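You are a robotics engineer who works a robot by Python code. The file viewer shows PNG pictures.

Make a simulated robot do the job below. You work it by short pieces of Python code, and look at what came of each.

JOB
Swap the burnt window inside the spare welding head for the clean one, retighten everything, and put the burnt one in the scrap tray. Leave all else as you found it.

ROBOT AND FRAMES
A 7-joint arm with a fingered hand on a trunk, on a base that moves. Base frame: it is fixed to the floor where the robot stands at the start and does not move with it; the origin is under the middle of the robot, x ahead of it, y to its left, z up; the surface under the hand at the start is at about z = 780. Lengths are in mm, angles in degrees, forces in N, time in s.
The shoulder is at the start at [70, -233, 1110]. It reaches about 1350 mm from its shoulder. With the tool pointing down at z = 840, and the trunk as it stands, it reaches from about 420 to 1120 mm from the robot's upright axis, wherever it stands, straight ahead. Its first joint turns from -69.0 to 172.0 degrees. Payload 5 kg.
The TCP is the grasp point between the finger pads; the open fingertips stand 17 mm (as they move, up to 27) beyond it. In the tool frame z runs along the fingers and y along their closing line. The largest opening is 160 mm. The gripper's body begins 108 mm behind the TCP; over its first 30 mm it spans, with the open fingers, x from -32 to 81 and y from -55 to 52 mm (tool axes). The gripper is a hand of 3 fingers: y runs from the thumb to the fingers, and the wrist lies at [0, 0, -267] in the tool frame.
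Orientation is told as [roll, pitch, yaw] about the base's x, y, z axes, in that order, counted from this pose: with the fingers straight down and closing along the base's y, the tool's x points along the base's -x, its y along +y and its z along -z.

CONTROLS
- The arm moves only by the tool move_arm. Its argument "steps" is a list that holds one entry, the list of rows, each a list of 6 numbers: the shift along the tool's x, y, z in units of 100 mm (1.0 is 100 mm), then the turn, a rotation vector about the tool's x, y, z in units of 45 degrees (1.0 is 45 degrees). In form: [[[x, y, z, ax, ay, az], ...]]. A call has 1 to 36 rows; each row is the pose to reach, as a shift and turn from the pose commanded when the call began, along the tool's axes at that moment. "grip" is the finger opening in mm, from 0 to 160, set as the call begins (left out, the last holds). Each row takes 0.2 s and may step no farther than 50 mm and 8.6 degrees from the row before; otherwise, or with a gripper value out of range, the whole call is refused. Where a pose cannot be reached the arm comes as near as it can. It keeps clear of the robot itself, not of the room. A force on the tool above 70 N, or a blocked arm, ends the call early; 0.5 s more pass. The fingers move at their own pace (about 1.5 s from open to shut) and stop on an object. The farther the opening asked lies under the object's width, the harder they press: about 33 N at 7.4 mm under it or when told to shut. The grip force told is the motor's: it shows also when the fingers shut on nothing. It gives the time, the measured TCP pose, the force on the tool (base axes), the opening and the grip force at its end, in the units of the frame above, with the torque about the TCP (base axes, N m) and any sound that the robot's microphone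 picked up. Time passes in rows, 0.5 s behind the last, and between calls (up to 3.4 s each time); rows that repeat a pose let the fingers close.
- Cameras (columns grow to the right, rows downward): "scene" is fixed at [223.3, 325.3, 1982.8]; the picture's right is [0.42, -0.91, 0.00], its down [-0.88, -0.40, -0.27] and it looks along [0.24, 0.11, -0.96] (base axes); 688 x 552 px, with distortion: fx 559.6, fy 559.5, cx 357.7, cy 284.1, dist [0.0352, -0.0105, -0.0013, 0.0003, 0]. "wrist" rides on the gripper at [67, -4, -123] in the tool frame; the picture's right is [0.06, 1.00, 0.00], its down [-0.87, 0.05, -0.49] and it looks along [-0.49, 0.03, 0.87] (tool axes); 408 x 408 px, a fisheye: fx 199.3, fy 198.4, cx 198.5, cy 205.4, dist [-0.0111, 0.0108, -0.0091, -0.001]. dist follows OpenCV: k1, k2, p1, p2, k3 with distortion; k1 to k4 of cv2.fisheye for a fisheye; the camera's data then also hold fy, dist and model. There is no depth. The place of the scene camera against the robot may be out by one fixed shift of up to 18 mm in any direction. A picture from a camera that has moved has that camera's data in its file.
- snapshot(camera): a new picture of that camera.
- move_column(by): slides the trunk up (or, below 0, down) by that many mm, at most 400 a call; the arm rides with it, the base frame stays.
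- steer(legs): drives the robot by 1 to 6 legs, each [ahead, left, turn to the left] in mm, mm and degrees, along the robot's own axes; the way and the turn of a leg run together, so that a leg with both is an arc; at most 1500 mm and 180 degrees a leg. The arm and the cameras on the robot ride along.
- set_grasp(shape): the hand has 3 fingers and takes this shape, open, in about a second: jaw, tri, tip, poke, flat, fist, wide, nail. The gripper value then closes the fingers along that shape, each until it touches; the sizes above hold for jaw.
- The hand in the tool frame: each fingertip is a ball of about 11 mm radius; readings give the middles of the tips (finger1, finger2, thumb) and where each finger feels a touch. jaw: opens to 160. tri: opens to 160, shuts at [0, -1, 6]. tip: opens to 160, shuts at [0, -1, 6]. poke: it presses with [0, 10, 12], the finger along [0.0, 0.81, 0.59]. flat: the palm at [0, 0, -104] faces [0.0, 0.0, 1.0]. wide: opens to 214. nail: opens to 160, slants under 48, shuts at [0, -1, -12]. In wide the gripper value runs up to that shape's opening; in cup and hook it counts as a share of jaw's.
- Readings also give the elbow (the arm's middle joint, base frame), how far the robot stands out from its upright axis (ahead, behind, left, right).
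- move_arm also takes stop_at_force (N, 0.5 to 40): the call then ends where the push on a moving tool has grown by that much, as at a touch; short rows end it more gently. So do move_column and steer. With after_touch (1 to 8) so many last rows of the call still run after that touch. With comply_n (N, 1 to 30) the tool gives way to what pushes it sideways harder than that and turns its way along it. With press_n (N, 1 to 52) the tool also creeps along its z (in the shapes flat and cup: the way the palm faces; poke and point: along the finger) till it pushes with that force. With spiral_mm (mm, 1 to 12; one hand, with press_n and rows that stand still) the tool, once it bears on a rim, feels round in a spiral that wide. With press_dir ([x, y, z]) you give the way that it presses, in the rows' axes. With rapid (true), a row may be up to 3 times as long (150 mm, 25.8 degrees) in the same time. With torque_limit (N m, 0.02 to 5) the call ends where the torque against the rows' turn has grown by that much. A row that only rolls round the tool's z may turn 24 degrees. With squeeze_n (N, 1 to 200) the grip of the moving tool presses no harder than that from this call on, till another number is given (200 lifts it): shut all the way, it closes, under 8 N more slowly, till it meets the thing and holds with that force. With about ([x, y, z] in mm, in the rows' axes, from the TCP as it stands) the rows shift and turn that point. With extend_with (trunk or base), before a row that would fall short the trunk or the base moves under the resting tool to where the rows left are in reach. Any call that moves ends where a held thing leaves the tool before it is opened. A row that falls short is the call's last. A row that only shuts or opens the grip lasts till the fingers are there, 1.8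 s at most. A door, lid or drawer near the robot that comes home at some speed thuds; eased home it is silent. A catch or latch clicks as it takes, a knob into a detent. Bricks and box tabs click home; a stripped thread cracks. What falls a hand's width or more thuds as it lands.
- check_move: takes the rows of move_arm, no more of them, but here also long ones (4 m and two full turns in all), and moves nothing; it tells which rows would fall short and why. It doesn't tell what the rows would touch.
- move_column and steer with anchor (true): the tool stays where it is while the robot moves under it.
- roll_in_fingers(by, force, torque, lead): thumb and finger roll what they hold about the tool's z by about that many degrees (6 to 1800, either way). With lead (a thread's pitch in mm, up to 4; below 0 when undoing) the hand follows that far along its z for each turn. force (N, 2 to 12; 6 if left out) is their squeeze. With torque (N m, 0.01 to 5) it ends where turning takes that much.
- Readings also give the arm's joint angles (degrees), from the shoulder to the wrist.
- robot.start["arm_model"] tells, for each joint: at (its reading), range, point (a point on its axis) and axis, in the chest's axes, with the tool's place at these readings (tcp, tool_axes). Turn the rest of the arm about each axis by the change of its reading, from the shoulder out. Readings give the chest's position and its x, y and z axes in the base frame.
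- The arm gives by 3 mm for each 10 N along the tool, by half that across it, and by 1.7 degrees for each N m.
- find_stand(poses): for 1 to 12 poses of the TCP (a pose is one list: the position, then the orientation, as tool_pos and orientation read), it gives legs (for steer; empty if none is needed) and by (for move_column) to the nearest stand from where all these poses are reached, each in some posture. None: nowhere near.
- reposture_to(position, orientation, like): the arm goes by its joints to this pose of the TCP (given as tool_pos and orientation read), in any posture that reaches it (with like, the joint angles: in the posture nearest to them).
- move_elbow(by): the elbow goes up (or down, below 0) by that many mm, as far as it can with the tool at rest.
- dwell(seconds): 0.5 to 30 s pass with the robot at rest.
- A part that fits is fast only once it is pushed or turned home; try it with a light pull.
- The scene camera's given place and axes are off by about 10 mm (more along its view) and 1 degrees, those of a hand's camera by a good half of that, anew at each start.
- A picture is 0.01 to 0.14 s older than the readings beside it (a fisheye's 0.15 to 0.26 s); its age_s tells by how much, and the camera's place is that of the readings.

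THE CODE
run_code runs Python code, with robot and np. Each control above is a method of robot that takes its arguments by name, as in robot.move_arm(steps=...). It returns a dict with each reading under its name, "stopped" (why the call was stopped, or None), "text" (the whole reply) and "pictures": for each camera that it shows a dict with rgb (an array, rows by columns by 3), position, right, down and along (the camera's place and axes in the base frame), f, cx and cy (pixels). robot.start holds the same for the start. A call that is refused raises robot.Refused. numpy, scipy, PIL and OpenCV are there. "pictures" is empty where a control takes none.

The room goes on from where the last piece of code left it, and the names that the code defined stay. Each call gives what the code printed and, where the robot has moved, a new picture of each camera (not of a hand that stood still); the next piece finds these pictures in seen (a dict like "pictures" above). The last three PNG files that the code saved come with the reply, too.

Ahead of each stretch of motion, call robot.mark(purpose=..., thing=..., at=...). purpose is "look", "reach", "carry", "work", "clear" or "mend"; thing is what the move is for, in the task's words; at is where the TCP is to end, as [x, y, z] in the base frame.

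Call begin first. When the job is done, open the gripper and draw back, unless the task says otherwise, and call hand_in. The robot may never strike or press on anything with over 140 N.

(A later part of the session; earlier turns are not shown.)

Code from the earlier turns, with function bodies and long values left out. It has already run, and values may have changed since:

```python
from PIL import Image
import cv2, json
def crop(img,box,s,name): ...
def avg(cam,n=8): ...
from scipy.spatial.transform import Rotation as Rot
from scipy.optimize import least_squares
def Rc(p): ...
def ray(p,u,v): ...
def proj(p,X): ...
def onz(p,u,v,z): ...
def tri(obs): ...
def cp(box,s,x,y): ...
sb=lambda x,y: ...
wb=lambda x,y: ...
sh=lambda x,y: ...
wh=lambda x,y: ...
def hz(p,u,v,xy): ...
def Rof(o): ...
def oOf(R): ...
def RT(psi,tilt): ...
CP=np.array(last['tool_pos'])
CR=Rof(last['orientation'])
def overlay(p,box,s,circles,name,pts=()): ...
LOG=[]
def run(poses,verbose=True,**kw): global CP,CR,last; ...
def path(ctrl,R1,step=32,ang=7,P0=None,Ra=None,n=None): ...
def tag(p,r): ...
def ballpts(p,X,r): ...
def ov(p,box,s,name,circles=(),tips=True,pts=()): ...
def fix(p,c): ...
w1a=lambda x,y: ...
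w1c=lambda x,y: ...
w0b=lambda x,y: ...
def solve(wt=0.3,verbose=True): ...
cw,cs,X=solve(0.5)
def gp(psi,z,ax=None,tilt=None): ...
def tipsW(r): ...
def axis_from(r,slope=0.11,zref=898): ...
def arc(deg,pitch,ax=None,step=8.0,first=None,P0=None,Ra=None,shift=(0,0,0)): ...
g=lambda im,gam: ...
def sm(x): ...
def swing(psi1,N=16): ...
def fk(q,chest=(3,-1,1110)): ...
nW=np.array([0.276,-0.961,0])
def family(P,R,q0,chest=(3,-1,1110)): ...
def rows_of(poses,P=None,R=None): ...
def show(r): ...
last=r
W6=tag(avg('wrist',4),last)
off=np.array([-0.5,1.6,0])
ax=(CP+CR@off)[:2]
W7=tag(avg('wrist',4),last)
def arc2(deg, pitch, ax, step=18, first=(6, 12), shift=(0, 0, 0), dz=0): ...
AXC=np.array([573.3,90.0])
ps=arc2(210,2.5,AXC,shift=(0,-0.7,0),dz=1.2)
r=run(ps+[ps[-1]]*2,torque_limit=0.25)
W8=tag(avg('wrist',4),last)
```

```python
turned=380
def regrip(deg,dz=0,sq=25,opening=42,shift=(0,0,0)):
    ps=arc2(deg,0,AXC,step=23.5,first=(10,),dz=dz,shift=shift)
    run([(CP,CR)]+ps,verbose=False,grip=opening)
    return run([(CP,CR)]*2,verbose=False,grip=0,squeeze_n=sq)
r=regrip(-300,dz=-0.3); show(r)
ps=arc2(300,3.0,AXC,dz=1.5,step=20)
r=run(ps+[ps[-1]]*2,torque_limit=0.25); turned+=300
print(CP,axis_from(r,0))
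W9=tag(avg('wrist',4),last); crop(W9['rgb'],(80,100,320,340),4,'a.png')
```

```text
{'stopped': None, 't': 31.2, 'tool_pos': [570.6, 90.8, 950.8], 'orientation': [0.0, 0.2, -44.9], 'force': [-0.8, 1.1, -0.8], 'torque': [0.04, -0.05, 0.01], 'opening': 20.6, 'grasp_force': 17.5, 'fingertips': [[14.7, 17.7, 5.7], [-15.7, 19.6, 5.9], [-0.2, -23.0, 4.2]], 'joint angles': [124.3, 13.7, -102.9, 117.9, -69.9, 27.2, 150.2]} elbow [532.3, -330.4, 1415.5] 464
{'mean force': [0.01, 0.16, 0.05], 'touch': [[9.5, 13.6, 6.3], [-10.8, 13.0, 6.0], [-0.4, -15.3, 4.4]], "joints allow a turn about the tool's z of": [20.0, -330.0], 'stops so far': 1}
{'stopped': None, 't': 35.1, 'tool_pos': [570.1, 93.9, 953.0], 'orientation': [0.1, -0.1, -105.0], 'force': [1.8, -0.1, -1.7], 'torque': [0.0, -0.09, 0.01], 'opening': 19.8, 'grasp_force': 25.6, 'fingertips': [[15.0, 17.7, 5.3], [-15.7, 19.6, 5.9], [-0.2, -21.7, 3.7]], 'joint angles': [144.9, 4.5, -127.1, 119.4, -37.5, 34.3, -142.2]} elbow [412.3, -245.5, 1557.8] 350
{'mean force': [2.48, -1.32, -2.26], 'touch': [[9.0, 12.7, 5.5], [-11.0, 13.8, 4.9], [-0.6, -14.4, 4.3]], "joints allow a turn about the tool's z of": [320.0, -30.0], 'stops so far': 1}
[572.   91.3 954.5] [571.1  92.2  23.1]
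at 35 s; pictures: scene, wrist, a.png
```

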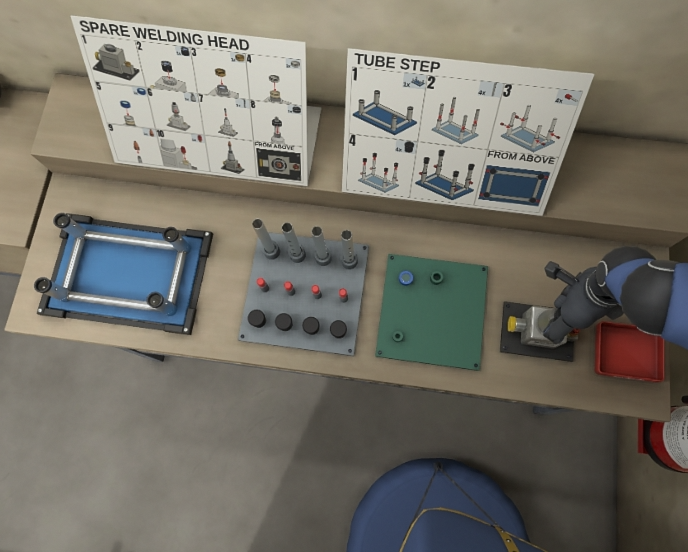

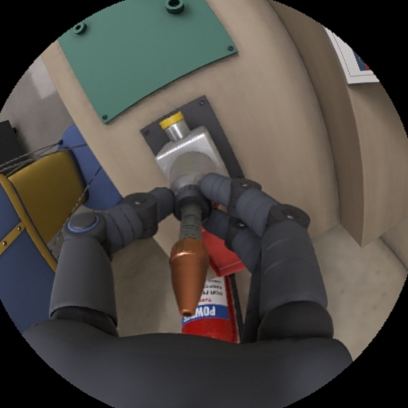

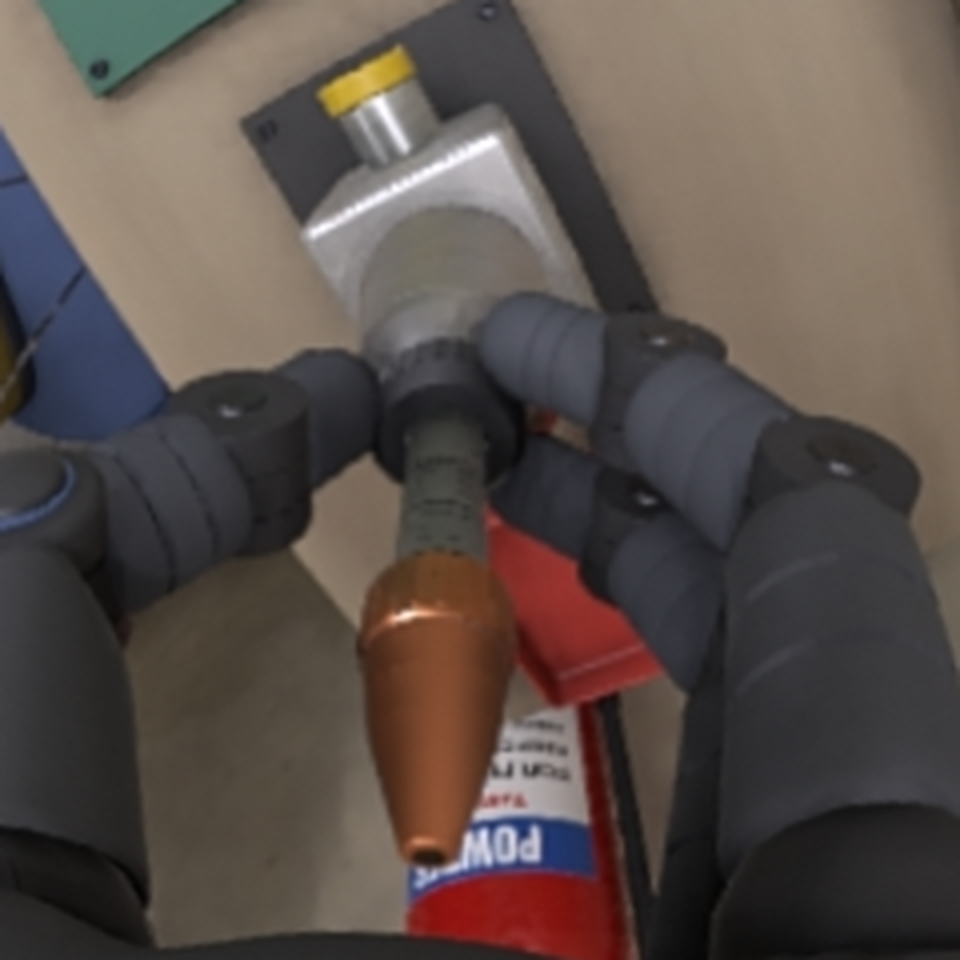

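```python
P_off=CP.copy(); R_off=CR.copy(); r_off=last
robot.mark(purpose='carry',thing='cone with tube and nozzle',at=(CP+[0,0,70]).tolist())
ps=[(CP+[0.3,-0.2,z],CR) for z in (2,4,7,10,14)]
r=run(ps+[ps[-1]]*2,stop_at_force=5)
W10=tag(avg('wrist',4),last); crop(W10['rgb'],(80,100,320,340),4,'a.png')
```

```text
{'stopped': "stopped in row 3: the force on the tool changed by as much as was asked; the commanded pose now lies on the row's line, as far along as the tool got", 't': 36.2, 'tool_pos': [570.2, 93.8, 952.9], 'orientation': [0.1, 0.0, -105.1], 'force': [0.7, 1.4, 0.1], 'torque': [-0.02, -0.02, -0.01], 'opening': 19.8, 'grasp_force': 24.8, 'fingertips': [[15.0, 17.7, 5.3], [-15.7, 19.6, 5.9], [-0.2, -21.7, 3.7]], 'joint angles': [144.8, 4.7, -127.0, 119.5, -37.6, 34.1, -142.2]} elbow [415.2, -249.0, 1556.5] 354
{'touch': [[9.3, 11.2, 5.8], [-10.9, 14.6, 5.2], [-0.8, -12.9, 4.0]], "joints allow a turn about the tool's z of": [320.0, -30.0], 'stops so far': 1, 'stopped in row 3': "the force on the tool changed by as much as was asked; the commanded pose now lies on the row's line, as far along as the tool got"}
at 36 s; pictures: scene, wrist, a.png
```

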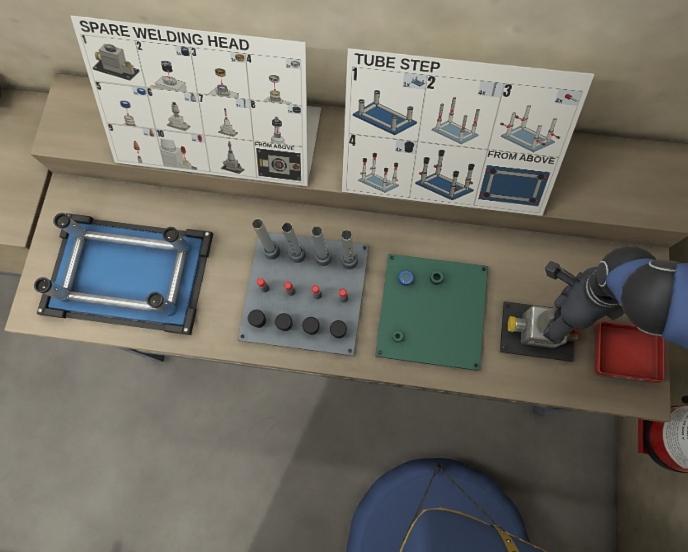

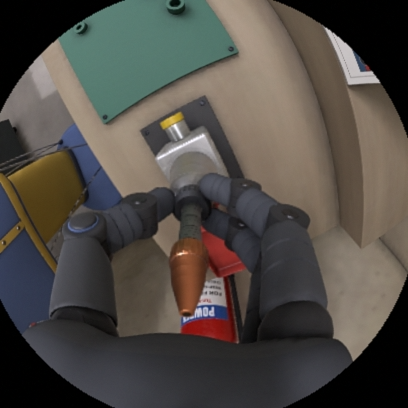

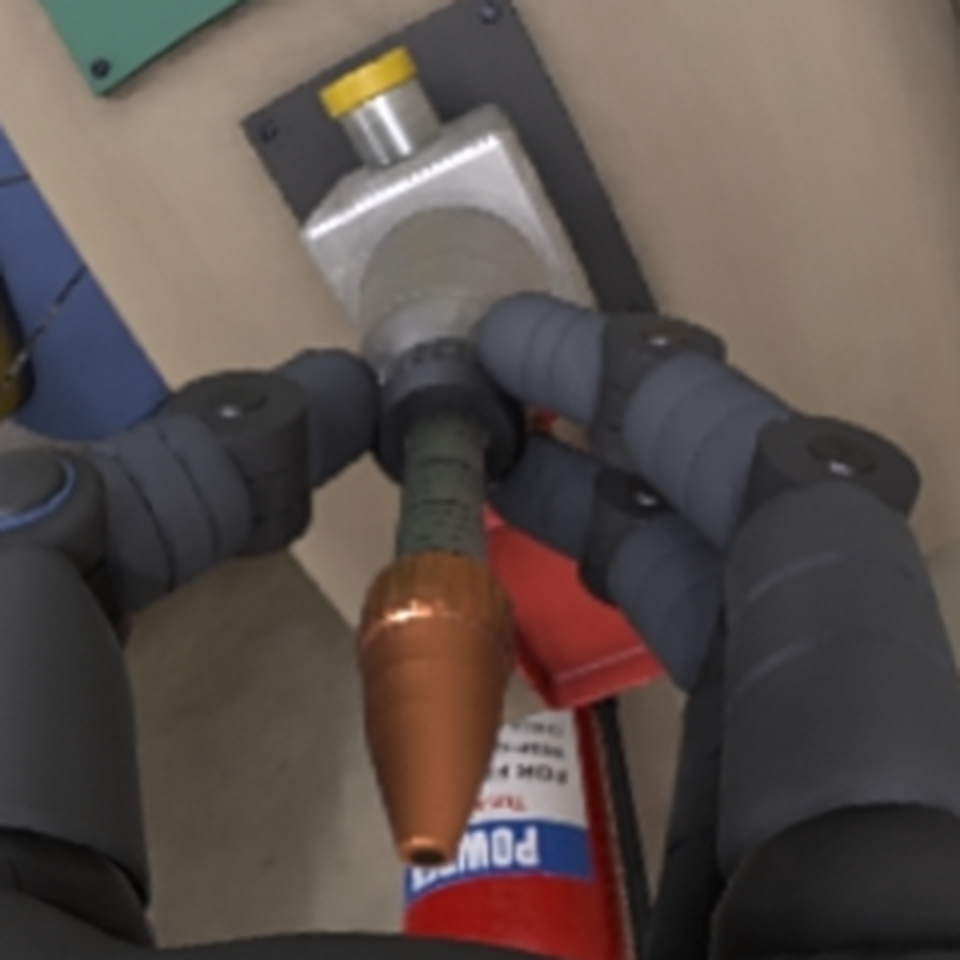

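```python
AXC=CP[:2]+np.array([1.0,-1.1]); print(CP,AXC)
robot.mark(purpose='work',thing='cone of the spare welding head (unscrew)',at=CP.tolist())
r=run([(CP,CR)]+arc2(-180,0,AXC,step=16,first=(10,),dz=-0.8),grip=42)
if np.array(r['elbow'])@nW<400:
    r=run(arc2(-90,0,AXC,step=16,first=()))
```

```text
[570.2  93.8 952.9] [571.2  92.7]
{'stopped': None, 't': 40.1, 'tool_pos': [573.8, 90.1, 951.5], 'orientation': [0.1, 0.1, 74.9], 'force': [0.2, -0.3, -0.3], 'torque': [-0.04, -0.02, 0.0], 'opening': 41.7, 'grasp_force': 0.1, 'fingertips': [[14.9, 31.3, 5.7], [-14.2, 31.5, 7.7], [0.0, -33.1, 5.0]], 'joint angles': [131.7, 11.6, -111.6, 118.1, -59.6, 30.2, 32.0]} elbow [491.2, -311.4, 1470.7] 435
{"joints allow a turn about the tool's z of": [140.0, -210.0], 'stops so far': 1}
at 40 s; pictures: scene, wrist
```

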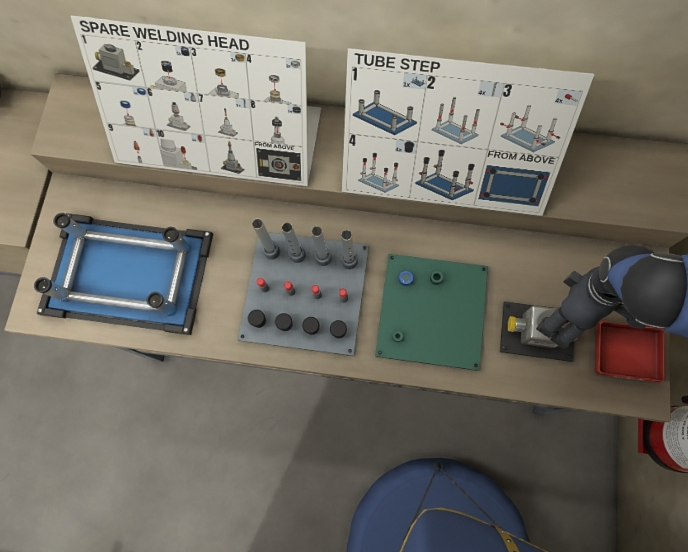

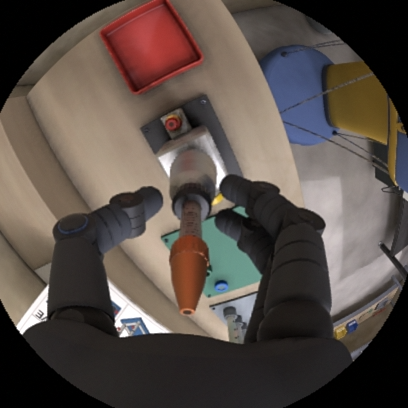

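```python
r=run(arc2(-75,0,AXC,step=16,first=()),verbose=False); print(r['elbow'],np.array(r['elbow'])@nW)
r=run([(CP,CR)]*2,grip=0,squeeze_n=25); print(axis_from(r,0))
ps=arc2(255,2.0,AXC,dz=2.0,step=17)
r=run(ps+[ps[-1]]*2,torque_limit=0.25); turned+=255
print(CP,axis_from(r,0))
W11=tag(avg('wrist',4),last); crop(W11['rgb'],(80,100,320,340),4,'a.png')
```

```text
[521.2, -326.9, 1434.4] 458.0021
{'stopped': None, 't': 43.1, 'tool_pos': [571.5, 88.9, 951.3], 'orientation': [0.2, 0.2, 0.1], 'force': [-0.5, 1.7, -0.4], 'torque': [0.06, -0.03, 0.03], 'opening': 22.2, 'grasp_force': 16.5, 'fingertips': [[14.9, 17.4, 6.4], [-15.3, 20.2, 5.6], [-0.3, -24.1, 3.5]], 'joint angles': [126.9, 13.3, -105.8, 118.0, -66.5, 28.5, 105.6]} elbow [521.1, -325.4, 1436.1] 457
{'mean force': [0.11, 0.52, 0.16], 'touch': [[10.4, 10.7, 5.9], [-9.9, 14.4, 5.2], [0.6, -15.1, 4.2]], "joints allow a turn about the tool's z of": [70.0, -290.0], 'stops so far': 1}
[573.4  89.   24.2]
{'stopped': None, 't': 46.8, 'tool_pos': [571.2, 90.4, 953.6], 'orientation': [0.1, -0.2, -104.9], 'force': [2.4, -3.0, -1.9], 'torque': [-0.04, -0.06, 0.0], 'opening': 20.9, 'grasp_force': 25.1, 'fingertips': [[14.9, 17.4, 6.4], [-15.1, 18.6, 5.8], [-0.4, -23.0, 4.4]], 'joint angles': [144.7, 4.8, -126.7, 119.4, -38.3, 34.4, -142.7]} elbow [411.9, -248.7, 1557.3] 353
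{'mean force': [2.49, -3.84, -2.28], 'touch': [[11.5, 11.4, 5.8], [-10.2, 13.0, 5.4], [2.0, -13.9, 3.9]], "joints allow a turn about the tool's z of": [320.0, -30.0], 'stops so far': 1}
[570.2  93.8 955.5] [571.2  89.5  23.3]
at 47 s; pictures: scene, wrist, a.png
```

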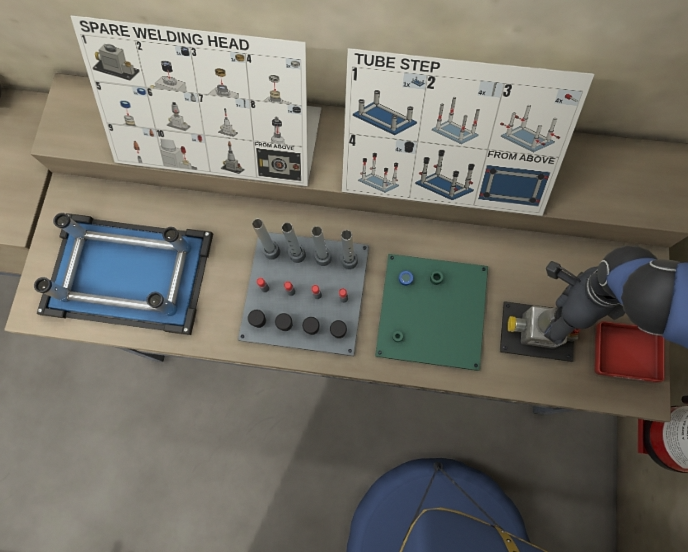

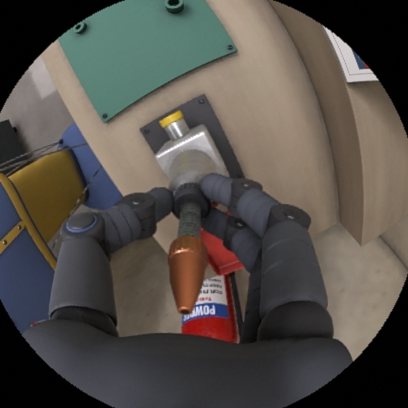

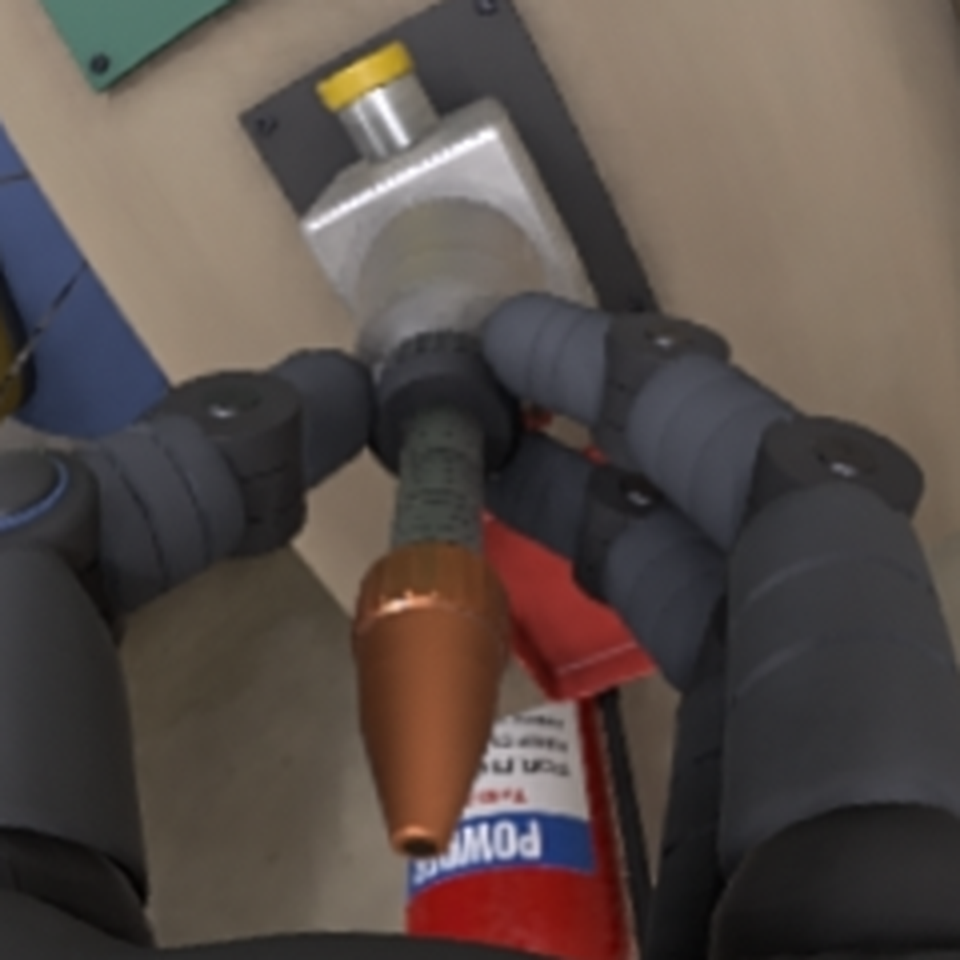

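```python
P_off=CP+[0.4,-0.6,0]; R_off=CR.copy(); r_off=last
robot.mark(purpose='carry',thing='cone with tube and nozzle',at=(CP+[0,0,70]).tolist())
ps=[(P_off+[0,0,z],CR) for z in (1,3,6,10,14,18)]
r=run(ps+[ps[-1]]*2,stop_at_force=6)
W12=tag(avg('wrist',4),last); crop(W12['rgb'],(80,100,320,340),4,'a.png')
```

```text
{'stopped': "stopped in row 3: the force on the tool changed by as much as was asked; the commanded pose now lies on the row's line, as far along as the tool got", 't': 48.0, 'tool_pos': [571.2, 90.3, 953.5], 'orientation': [0.2, -0.2, -105.2], 'force': [2.2, -3.1, -1.9], 'torque': [0.04, -0.05, -0.04], 'opening': 20.9, 'grasp_force': 25.0, 'fingertips': [[14.9, 17.4, 6.4], [-14.8, 18.2, 6.1], [-0.4, -23.0, 4.4]], 'joint angles': [144.6, 5.0, -126.6, 119.4, -38.4, 34.3, -142.4]} elbow [413.8, -249.7, 1557.3] 354
{'touch': [[10.4, 12.2, 6.2], [-10.6, 12.8, 6.2], [1.4, -14.2, 4.2]], "joints allow a turn about the tool's z of": [320.0, -30.0], 'stops so far': 1, 'stopped in row 3': "the force on the tool changed by as much as was asked; the commanded pose now lies on the row's line, as far along as the tool got"}
at 48 s; pictures: scene, wrist, a.png
```

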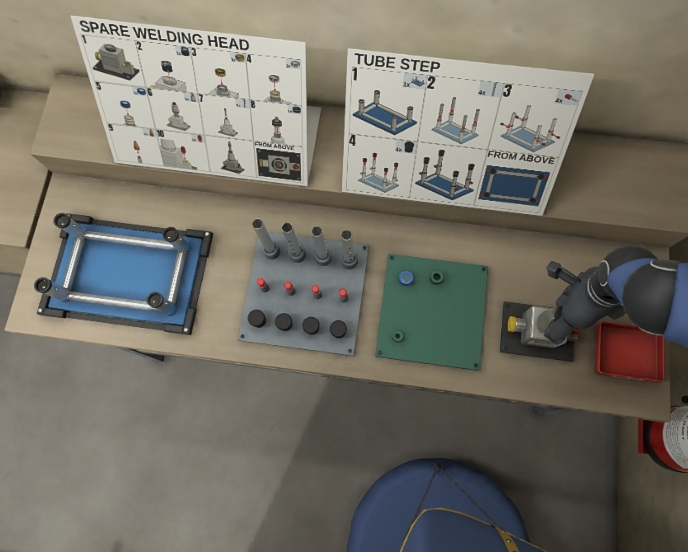

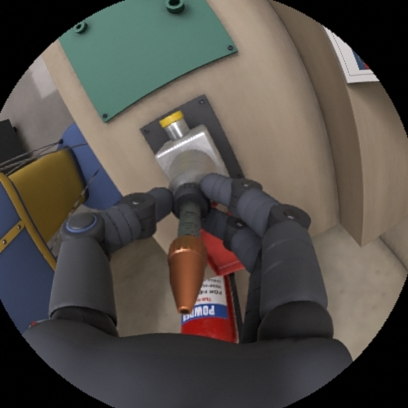

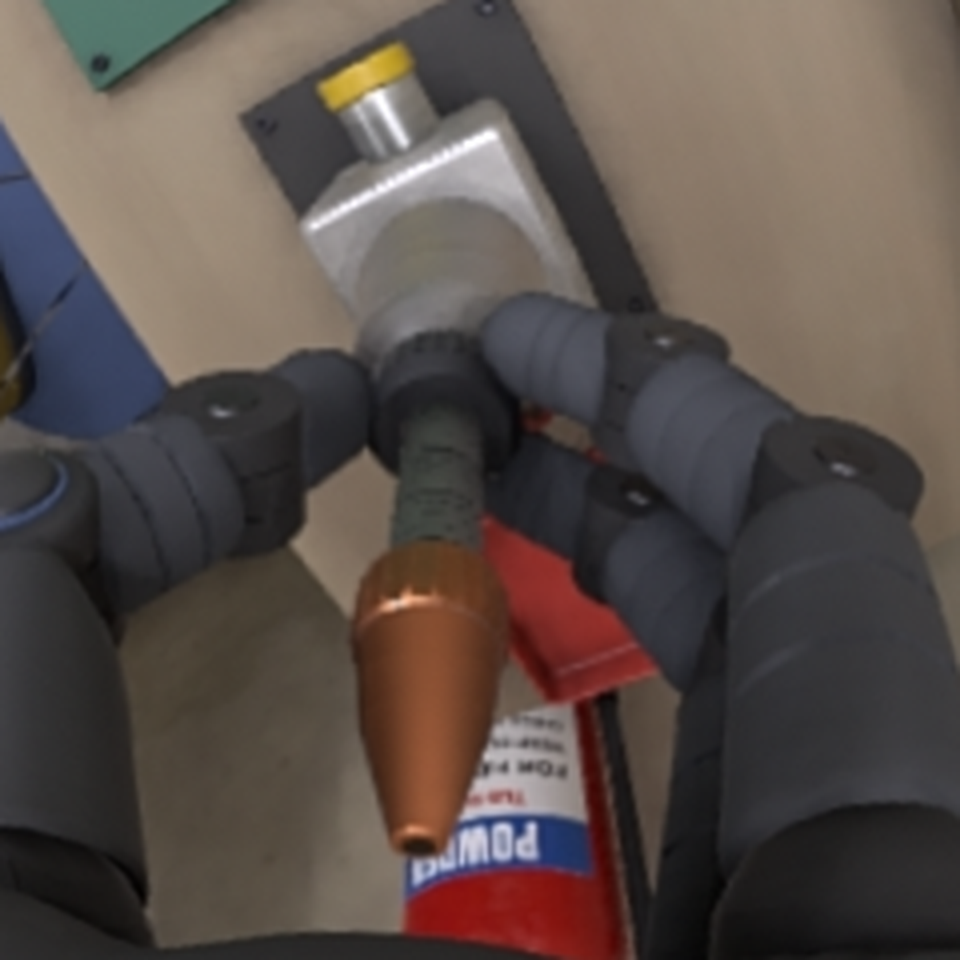

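```python
def tip_uv(p):
    im=cv2.resize(p['rgb'][290:335,170:210],None,fx=8,fy=8,interpolation=cv2.INTER_CUBIC).astype(float)
    return im
tiles=[];L=[]
for i,r in enumerate(LOG):
    if 'wrist' in r['pictures'] and abs(r['orientation'][1])<2:
        p=tag(r['pictures']['wrist'],r); L.append((i,p)); t=tip_uv(p).clip(0,255).astype(np.uint8).copy()
        cv2.putText(t,str(i),(5,25),0,0.8,(255,255,0),2)
        for v in range(300,330,5): cv2.line(t,(0,int((v-290+.5)*8)),(25,int((v-290+.5)*8)),(255,255,0),1)
        tiles.append(t)
print([(i,LOG[i]['orientation'][2],LOG[i]['tool_pos'],LOG[i]['opening']) for i,p in L])
while len(tiles)%5: tiles.append(tiles[0]*0)
Image.fromarray(np.vstack([np.hstack(tiles[i:i+5]) for i in range(0,len(tiles),5)])).save('a.png')
```

```text
[]
Traceback (most recent call last):
  File "code27", line 14, in <module>
    Image.fromarray(np.vstack([np.hstack(tiles[i:i+5]) for i in range(0,len(tiles),5)])).save('a.png')
                    ~~~~~~~~~^^^^^^^^^^^^^^^^^^^^^^^^^^^^^^^^^^^^^^^^^^^^^^^^^^^^^^^^^^
ValueError: need at least one array to concatenate
at 48 s; pictures: none, as the robot has not moved
```

```python
WS={i:globals()['W%d'%i] for i in range(13)}
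SCR=['m_fl','m_nl','m_fr','m_nr','h_fl','h_nl','h_nr','h_fr']
def find_screw(p,Xk,rad=3.6,win=5):
    # rectify a patch on the screw's plane, match a dark disc
    g=np.arange(-12,12.01,0.25);gx,gy=np.meshgrid(g,g)
    P=np.stack([Xk[0]+gx.ravel(),Xk[1]+gy.ravel(),np.full(gx.size,Xk[2])],1)
    uv=proj(p,P).astype(np.float32).reshape(*gx.shape,2)
    pat=cv2.remap(p['rgb'],uv[...,0],uv[...,1],cv2.INTER_CUBIC)
    return pat
tiles=[]
for i,p in WS.items():
    q=fix(p,cw); row=[]
    for k in SCR:
        t=find_screw(q,X[k]).astype(float); t=(255*(t/255)**0.6).astype(np.uint8).copy()
        cv2.drawMarker(t,(48,48),(255,255,0),cv2.MARKER_CROSS,6,1); cv2.putText(t,'%d %s'%(i,k),(2,12),0,0.4,(255,255,0),1); row.append(t)
    tiles.append(np.vstack(row))
Image.fromarray(np.hstack(tiles)).save('a.png')
```

```text
at 48 s; pictures: a.png
```

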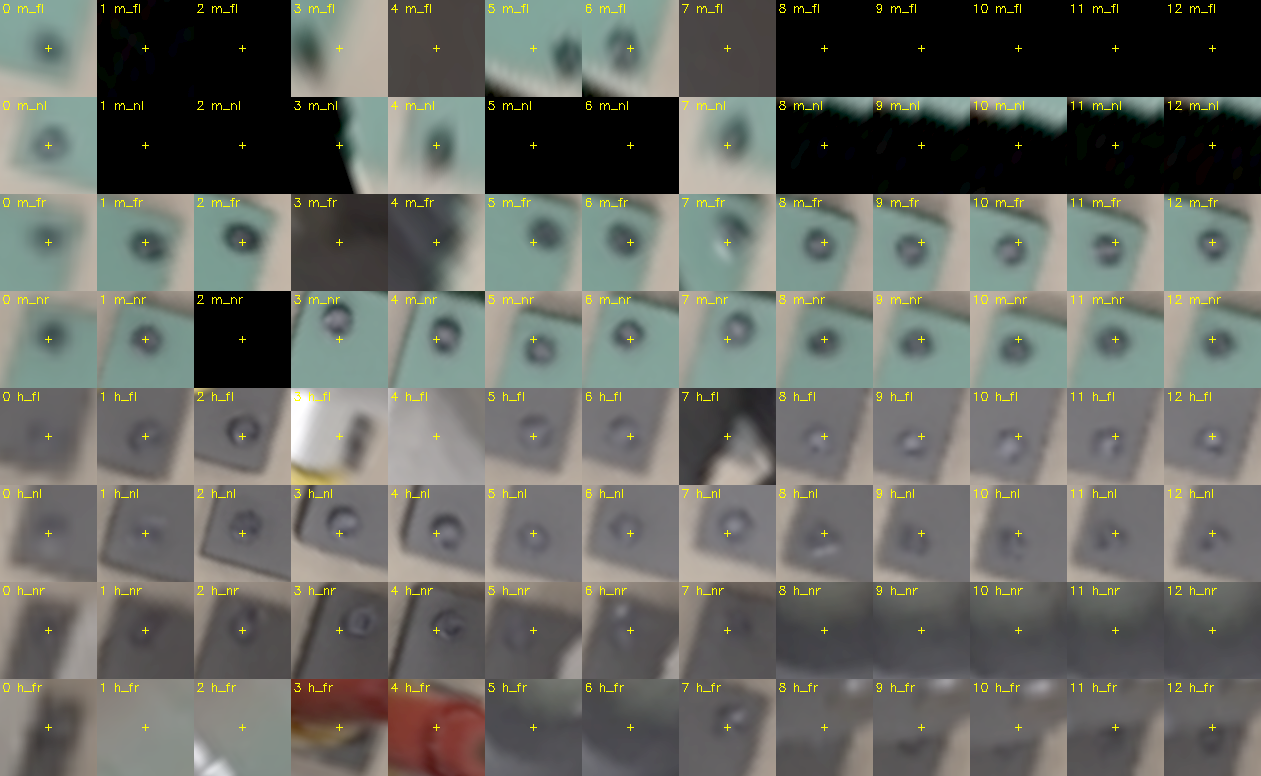

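```python
def track(pa,pb,uvs,win=9):
    a=cv2.resize(cv2.cvtColor(pa['rgb'],cv2.COLOR_RGB2GRAY),None,fx=3,fy=3,interpolation=cv2.INTER_CUBIC)
    b=cv2.resize(cv2.cvtColor(pb['rgb'],cv2.COLOR_RGB2GRAY),None,fx=3,fy=3,interpolation=cv2.INTER_CUBIC)
    p0=((np.array(uvs,np.float32)+0.5)*3-0.5).reshape(-1,1,2)
    p1,st,_=cv2.calcOpticalFlowPyrLK(a,b,p0,None,winSize=(win*3,win*3),maxLevel=2)
    return (p1.reshape(-1,2)+0.5)/3-0.5
q8=fix(W8,cw)
feat={'m_fr':((233,48),788),'m_nr':((105,117),788),'h_fl':((203,102),787),'h_nl':((147,132),787),'sockB':((176,6),809),'yel':((173,119),850),'box1':((158,159),868),'box2':((205,134),868),'board':((352,83),860),'tray':((222,276),805),'sockS':((81,26),798)}
uv0=np.array([v[0] for v in feat.values()],float); P3=np.array([onz(q8,*v[0],v[1]) for v in feat.values()])
nz=np.array([[186.5,317.5],[183,256]])
for nm,p in (('W8',W8),('W9',W9),('W10',W10),('W11',W11),('W12',W12)):
    uv=track(W8,p,uv0)
    s=least_squares(lambda c:np.r_[(proj(fix(q8,c),P3)-uv).ravel()/0.2,c[3:]/0.15],np.zeros(6),loss='soft_l1')
    q=fix(q8,s.x); t=track(W8,p,nz)
    if nm=='W8': T0=onz(q8,*nz[0],1038); print(T0)
    Z=hz(q,*t[0],T0[:2])
    print(nm,'cam shift',q['position']-q8['position'],'rms',np.abs(proj(q,P3)-uv).mean().round(2),'tip',t[0],Z[0],round(Z[1],2))
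```

```text
[ 571.5   95.4 1038. ]
W8 cam shift [ 0. -0.  0.] rms 0.0 tip [186.5 317.5] [ 571.5   95.4 1038. ] 0.0
W9 cam shift [-0.3  0.2  3.6] rms 0.22 tip [187.2 313.6] [ 571.4   95.4 1039.8] 0.15
W10 cam shift [-0.1  0.1  3.6] rms 0.18 tip [186.4 313.6] [ 571.5   95.4 1039.6] 0.02
W11 cam shift [ 0.4 -1.   4.9] rms 0.15 tip [185.1 311.3] [ 571.3   95.4 1040.9] 0.21
W12 cam shift [ 0.  -1.4  5. ] rms 0.16 tip [185.6 311. ] [ 571.6   95.3 1040.8] 0.04
at 48 s; pictures: none, as the robot has not moved
```

```python
AXC=CP[:2]+np.array([1.4,-0.3]); print(CP,AXC)
robot.mark(purpose='work',thing='cone of the spare welding head (unscrew)',at=CP.tolist())
r=run([(CP,CR)]+arc2(-255,0,AXC,step=20,first=(10,),dz=-1.5),grip=42,verbose=False); print(np.array(r['elbow'])@nW)
r=run([(CP,CR)]*2,grip=0,squeeze_n=25)
ps=arc2(255,2.0,AXC,dz=2.5,step=19)
r=run(ps+[ps[-1]]*2,torque_limit=0.25); turned+=255
print(CP,axis_from(r,0),turned)
W13=tag(avg('wrist',4),last); crop(W13['rgb'],(80,100,320,340),4,'a.png')
def rel(p):
    uv=track(W8,p,uv0)
    s=least_squares(lambda c:np.r_[(proj(fix(q8,c),P3)-uv).ravel()/0.2,c[3:]/0.15],np.zeros(6),loss='soft_l1')
    q=fix(q8,s.x); t=track(W8,p,nz); Z=hz(q,*t[0],T0[:2])
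    print('cam shift',q['position']-q8['position'],'rms',np.abs(proj(q,P3)-uv).mean().round(2),'tip',t[0],Z[0],round(Z[1],2))
rel(W13)
```

```text
[571.2  90.3 953.5] [572.6  90. ]
458.8507
{'stopped': None, 't': 54.8, 'tool_pos': [573.6, 89.1, 951.7], 'orientation': [0.6, 0.0, -0.1], 'force': [-0.3, -1.8, -0.4], 'torque': [-0.03, -0.02, 0.01], 'opening': 21.5, 'grasp_force': 25.6, 'fingertips': [[15.2, 20.1, 6.8], [-15.1, 16.8, 6.3], [0.0, -23.3, 4.3]], 'joint angles': [126.8, 13.5, -105.7, 118.0, -66.4, 28.0, 105.6]} elbow [519.4, -328.3, 1431.9] 459
{'mean force': [-0.14, -0.7, 0.01], 'touch': [[11.2, 13.2, 5.7], [-9.7, 10.6, 5.3], [0.1, -13.8, 3.9]], "joints allow a turn about the tool's z of": [70.0, -290.0], 'stops so far': 1}
{'stopped': None, 't': 58.4, 'tool_pos': [570.6, 90.5, 957.4], 'orientation': [0.1, -0.3, -105.0], 'force': [0.9, 0.0, -1.1], 'torque': [0.0, -0.02, 0.04], 'opening': 21.2, 'grasp_force': 24.9, 'fingertips': [[15.2, 20.1, 6.8], [-15.1, 16.8, 6.3], [0.0, -23.3, 4.3]], 'joint angles': [144.7, 5.2, -126.2, 119.2, -38.9, 34.8, -142.9]} elbow [411.9, -255.4, 1554.4] 359
{'mean force': [-0.01, -0.33, -2.86], 'touch': [[11.2, 13.7, 4.9], [-11.0, 10.7, 5.6], [-0.8, -13.8, 4.0]], "joints allow a turn about the tool's z of": [320.0, -30.0], 'stops so far': 1}
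[571.2  90.3 955.9] [571.5  92.3  23.7] 1190
cam shift [ 0.  -1.2  8.3] rms 0.16 tip [187.1 308.8] [ 572.2   95.2 1043.1] 0.67
at 58 s; pictures: scene, wrist, a.png
```

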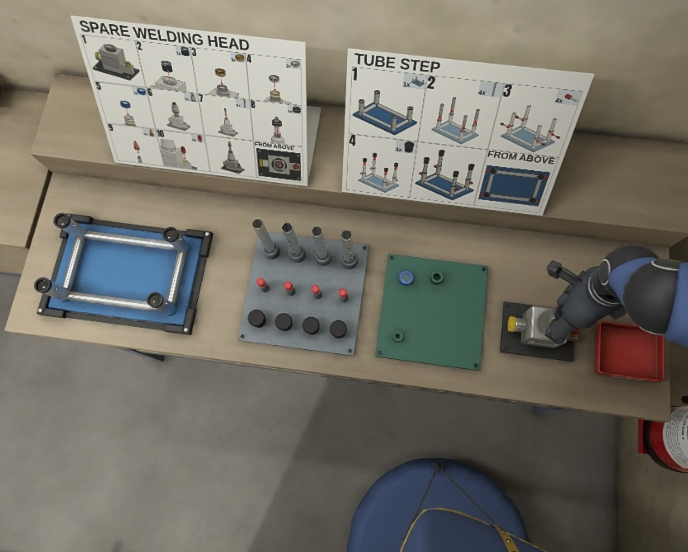

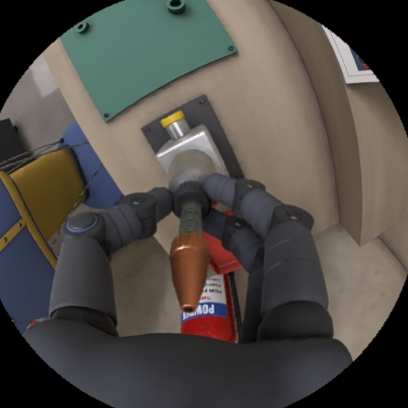

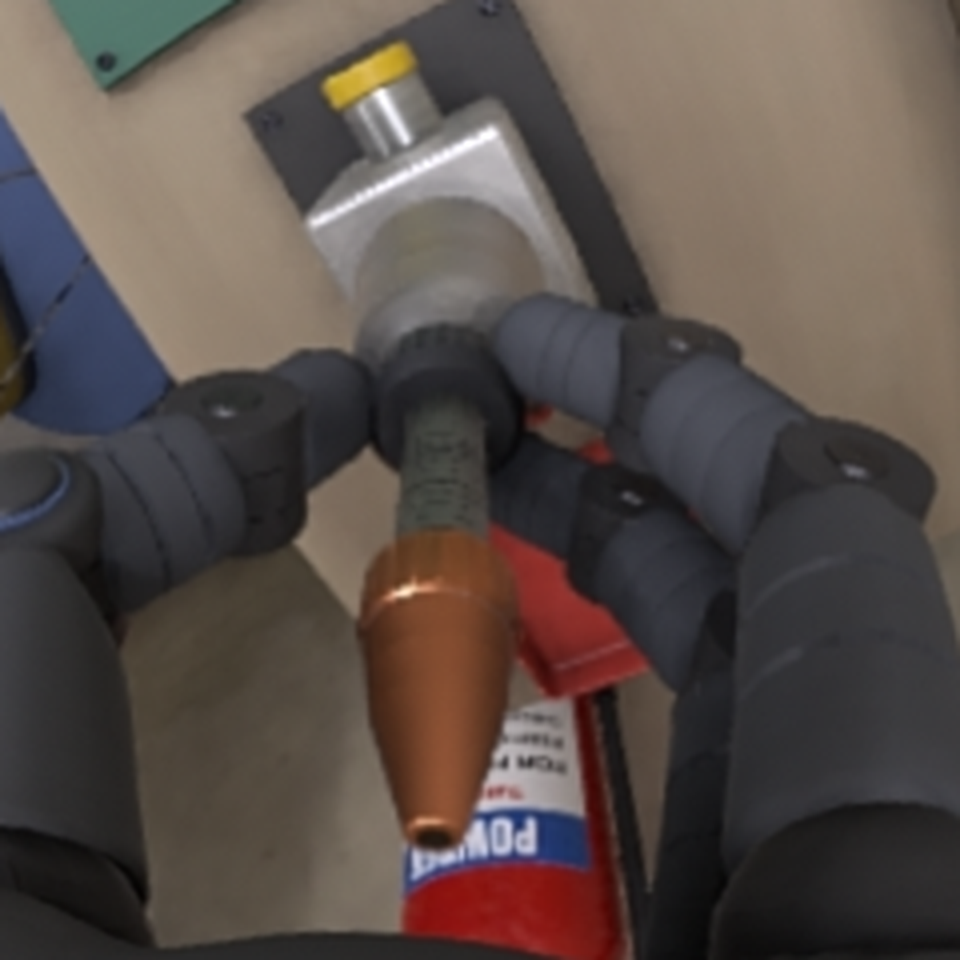

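```python
P_off=CP.copy(); R_off=CR.copy(); r_off=last
robot.mark(purpose='carry',thing='cone with tube and nozzle',at=(CP+[0,0,68]).tolist())
ps=[(P_off+[0,0,z],CR) for z in (2,5,9,14,19,24,29,34,39,44,49,54,59,64,68)]
r=run(ps+[ps[-1]]*2,stop_at_force=6)
W14=tag(avg('wrist',4),last); crop(W14['rgb'],(80,60,320,340),4,'a.png')
```

```text
{'stopped': None, 't': 62.0, 'tool_pos': [572.2, 92.3, 1025.7], 'orientation': [0.0, -0.1, -105.2], 'force': [-0.2, -0.4, -2.4], 'torque': [-0.05, -0.03, -0.02], 'opening': 21.1, 'grasp_force': 25.0, 'fingertips': [[15.2, 20.1, 6.8], [-15.1, 16.8, 6.3], [0.0, -23.3, 4.3]], 'joint angles': [149.2, 6.9, -124.5, 116.9, -40.6, 41.9, -144.4]} elbow [375.9, -266.7, 1578.5] 360
{'mean force': [0.16, 0.15, -1.93], 'touch': [[10.1, 12.8, 4.2], [-11.8, 10.9, 6.2], [-1.3, -14.2, 4.1]], "joints allow a turn about the tool's z of": [320.0, -30.0], 'stops so far': 1}
at 62 s; pictures: scene, wrist, a.png
```

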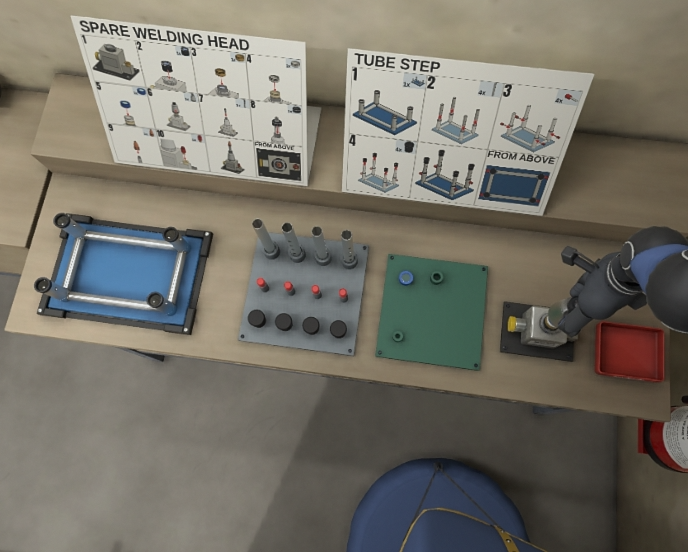

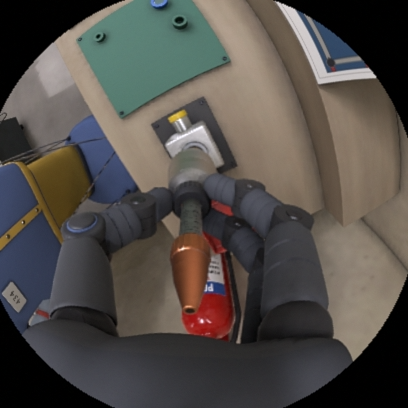

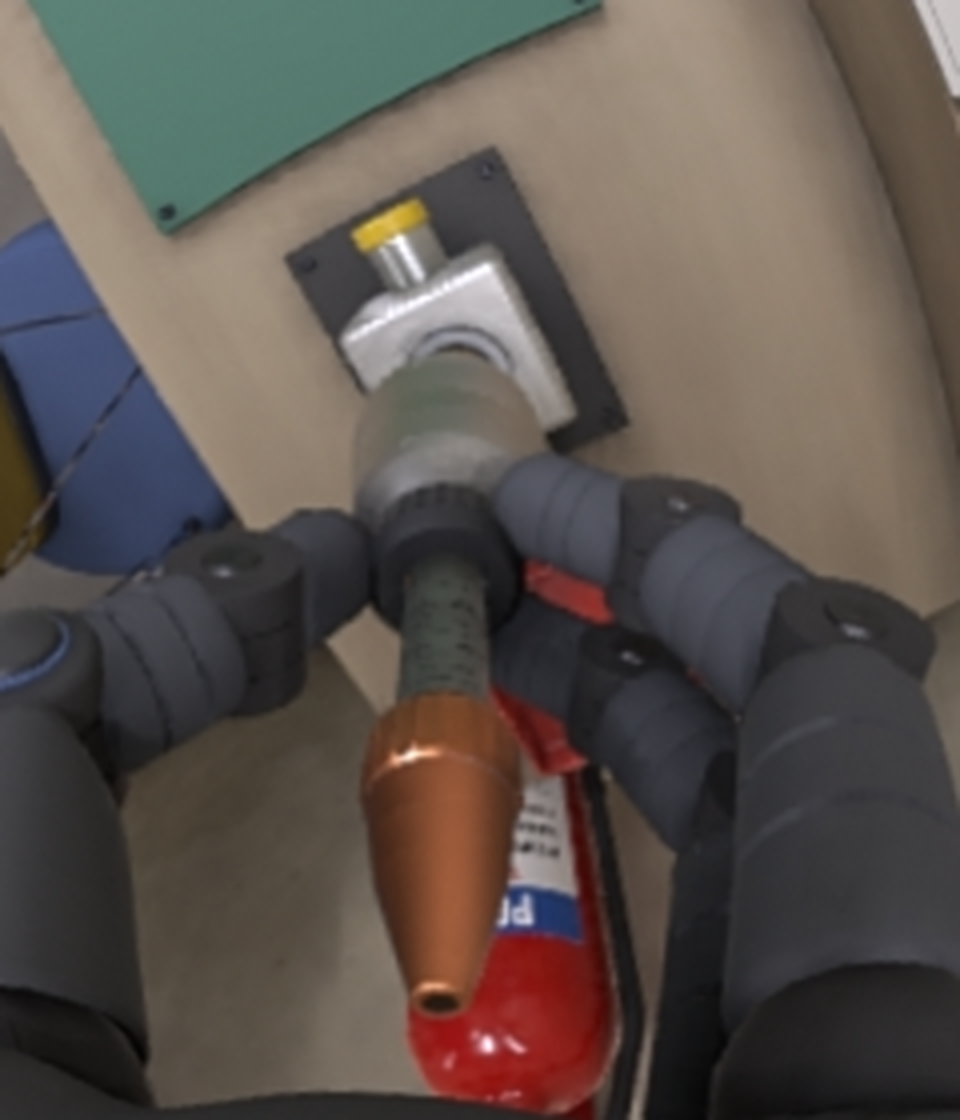

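```python
P_up=CP.copy()
PARK=np.array([487,240.])
ps=path([[530,165,1030],[*PARK,1020],[*PARK,950],[*PARK,886]],CR,step=24)
for p,_ in ps: print(p,round(np.linalg.norm(p[:2]-AXC)),round(p[2]-82))
print(robot.check_move(steps=[rows_of(ps)])['text'])
robot.mark(purpose='carry',thing='cone with tube and nozzle',at=[*PARK,869])
r=run(ps)
W15=tag(avg('wrist',4),last); crop(W15['rgb'],(80,60,320,340),4,'a.png')
S15=avg('scene',4); crop(S15['rgb'],(490,285,610,370),11,'b.png')
```

```text
[ 564.1  103.1 1024.8] 16 943
[ 554.9  119.7 1025.2] 35 943
[ 544.3  138.7 1024.6] 56 943
[ 532.9  159.  1022. ] 80 940
[ 521.8  178.8 1016.9] 102 935
[ 511.6  196.8 1008.5] 123 927
[503.  211.9 996.9] 140 915
[496.4 223.5 982.1] 154 900
[491.9 231.4 965. ] 163 883
[489.1 236.3 946.7] 168 865
[487.7 238.7 928.4] 171 846
[487.2 239.7 911.5] 172 829
[487.  240.  897.1] 173 815
[487. 240. 886.] 173 804
every row is in reach
fingertips at the last pose, as now bent (base frame): [[509.0, 250.0, 882.0], [499.0, 222.0, 882.0], [464.0, 247.0, 884.0]]
{'stopped': None, 't': 65.2, 'tool_pos': [485.5, 240.2, 889.6], 'orientation': [0.0, -0.2, -105.2], 'force': [-0.7, 0.1, -2.7], 'torque': [0.01, 0.01, -0.01], 'opening': 21.1, 'grasp_force': 24.9, 'fingertips': [[15.2, 20.1, 6.8], [-15.1, 16.8, 6.3], [0.0, -23.3, 4.3]], 'joint angles': [139.5, -9.2, -117.2, 116.0, -37.3, 29.8, -127.5]} elbow [441.7, -108.7, 1517.5] 226
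{'touch': [[10.7, 12.8, 4.5], [-10.4, 10.1, 6.6], [-0.5, -13.9, 3.9]], "joints allow a turn about the tool's z of": [310.0, -40.0], 'stops so far': 1}
at 65 s; pictures: scene, wrist, a.png, b.png
```

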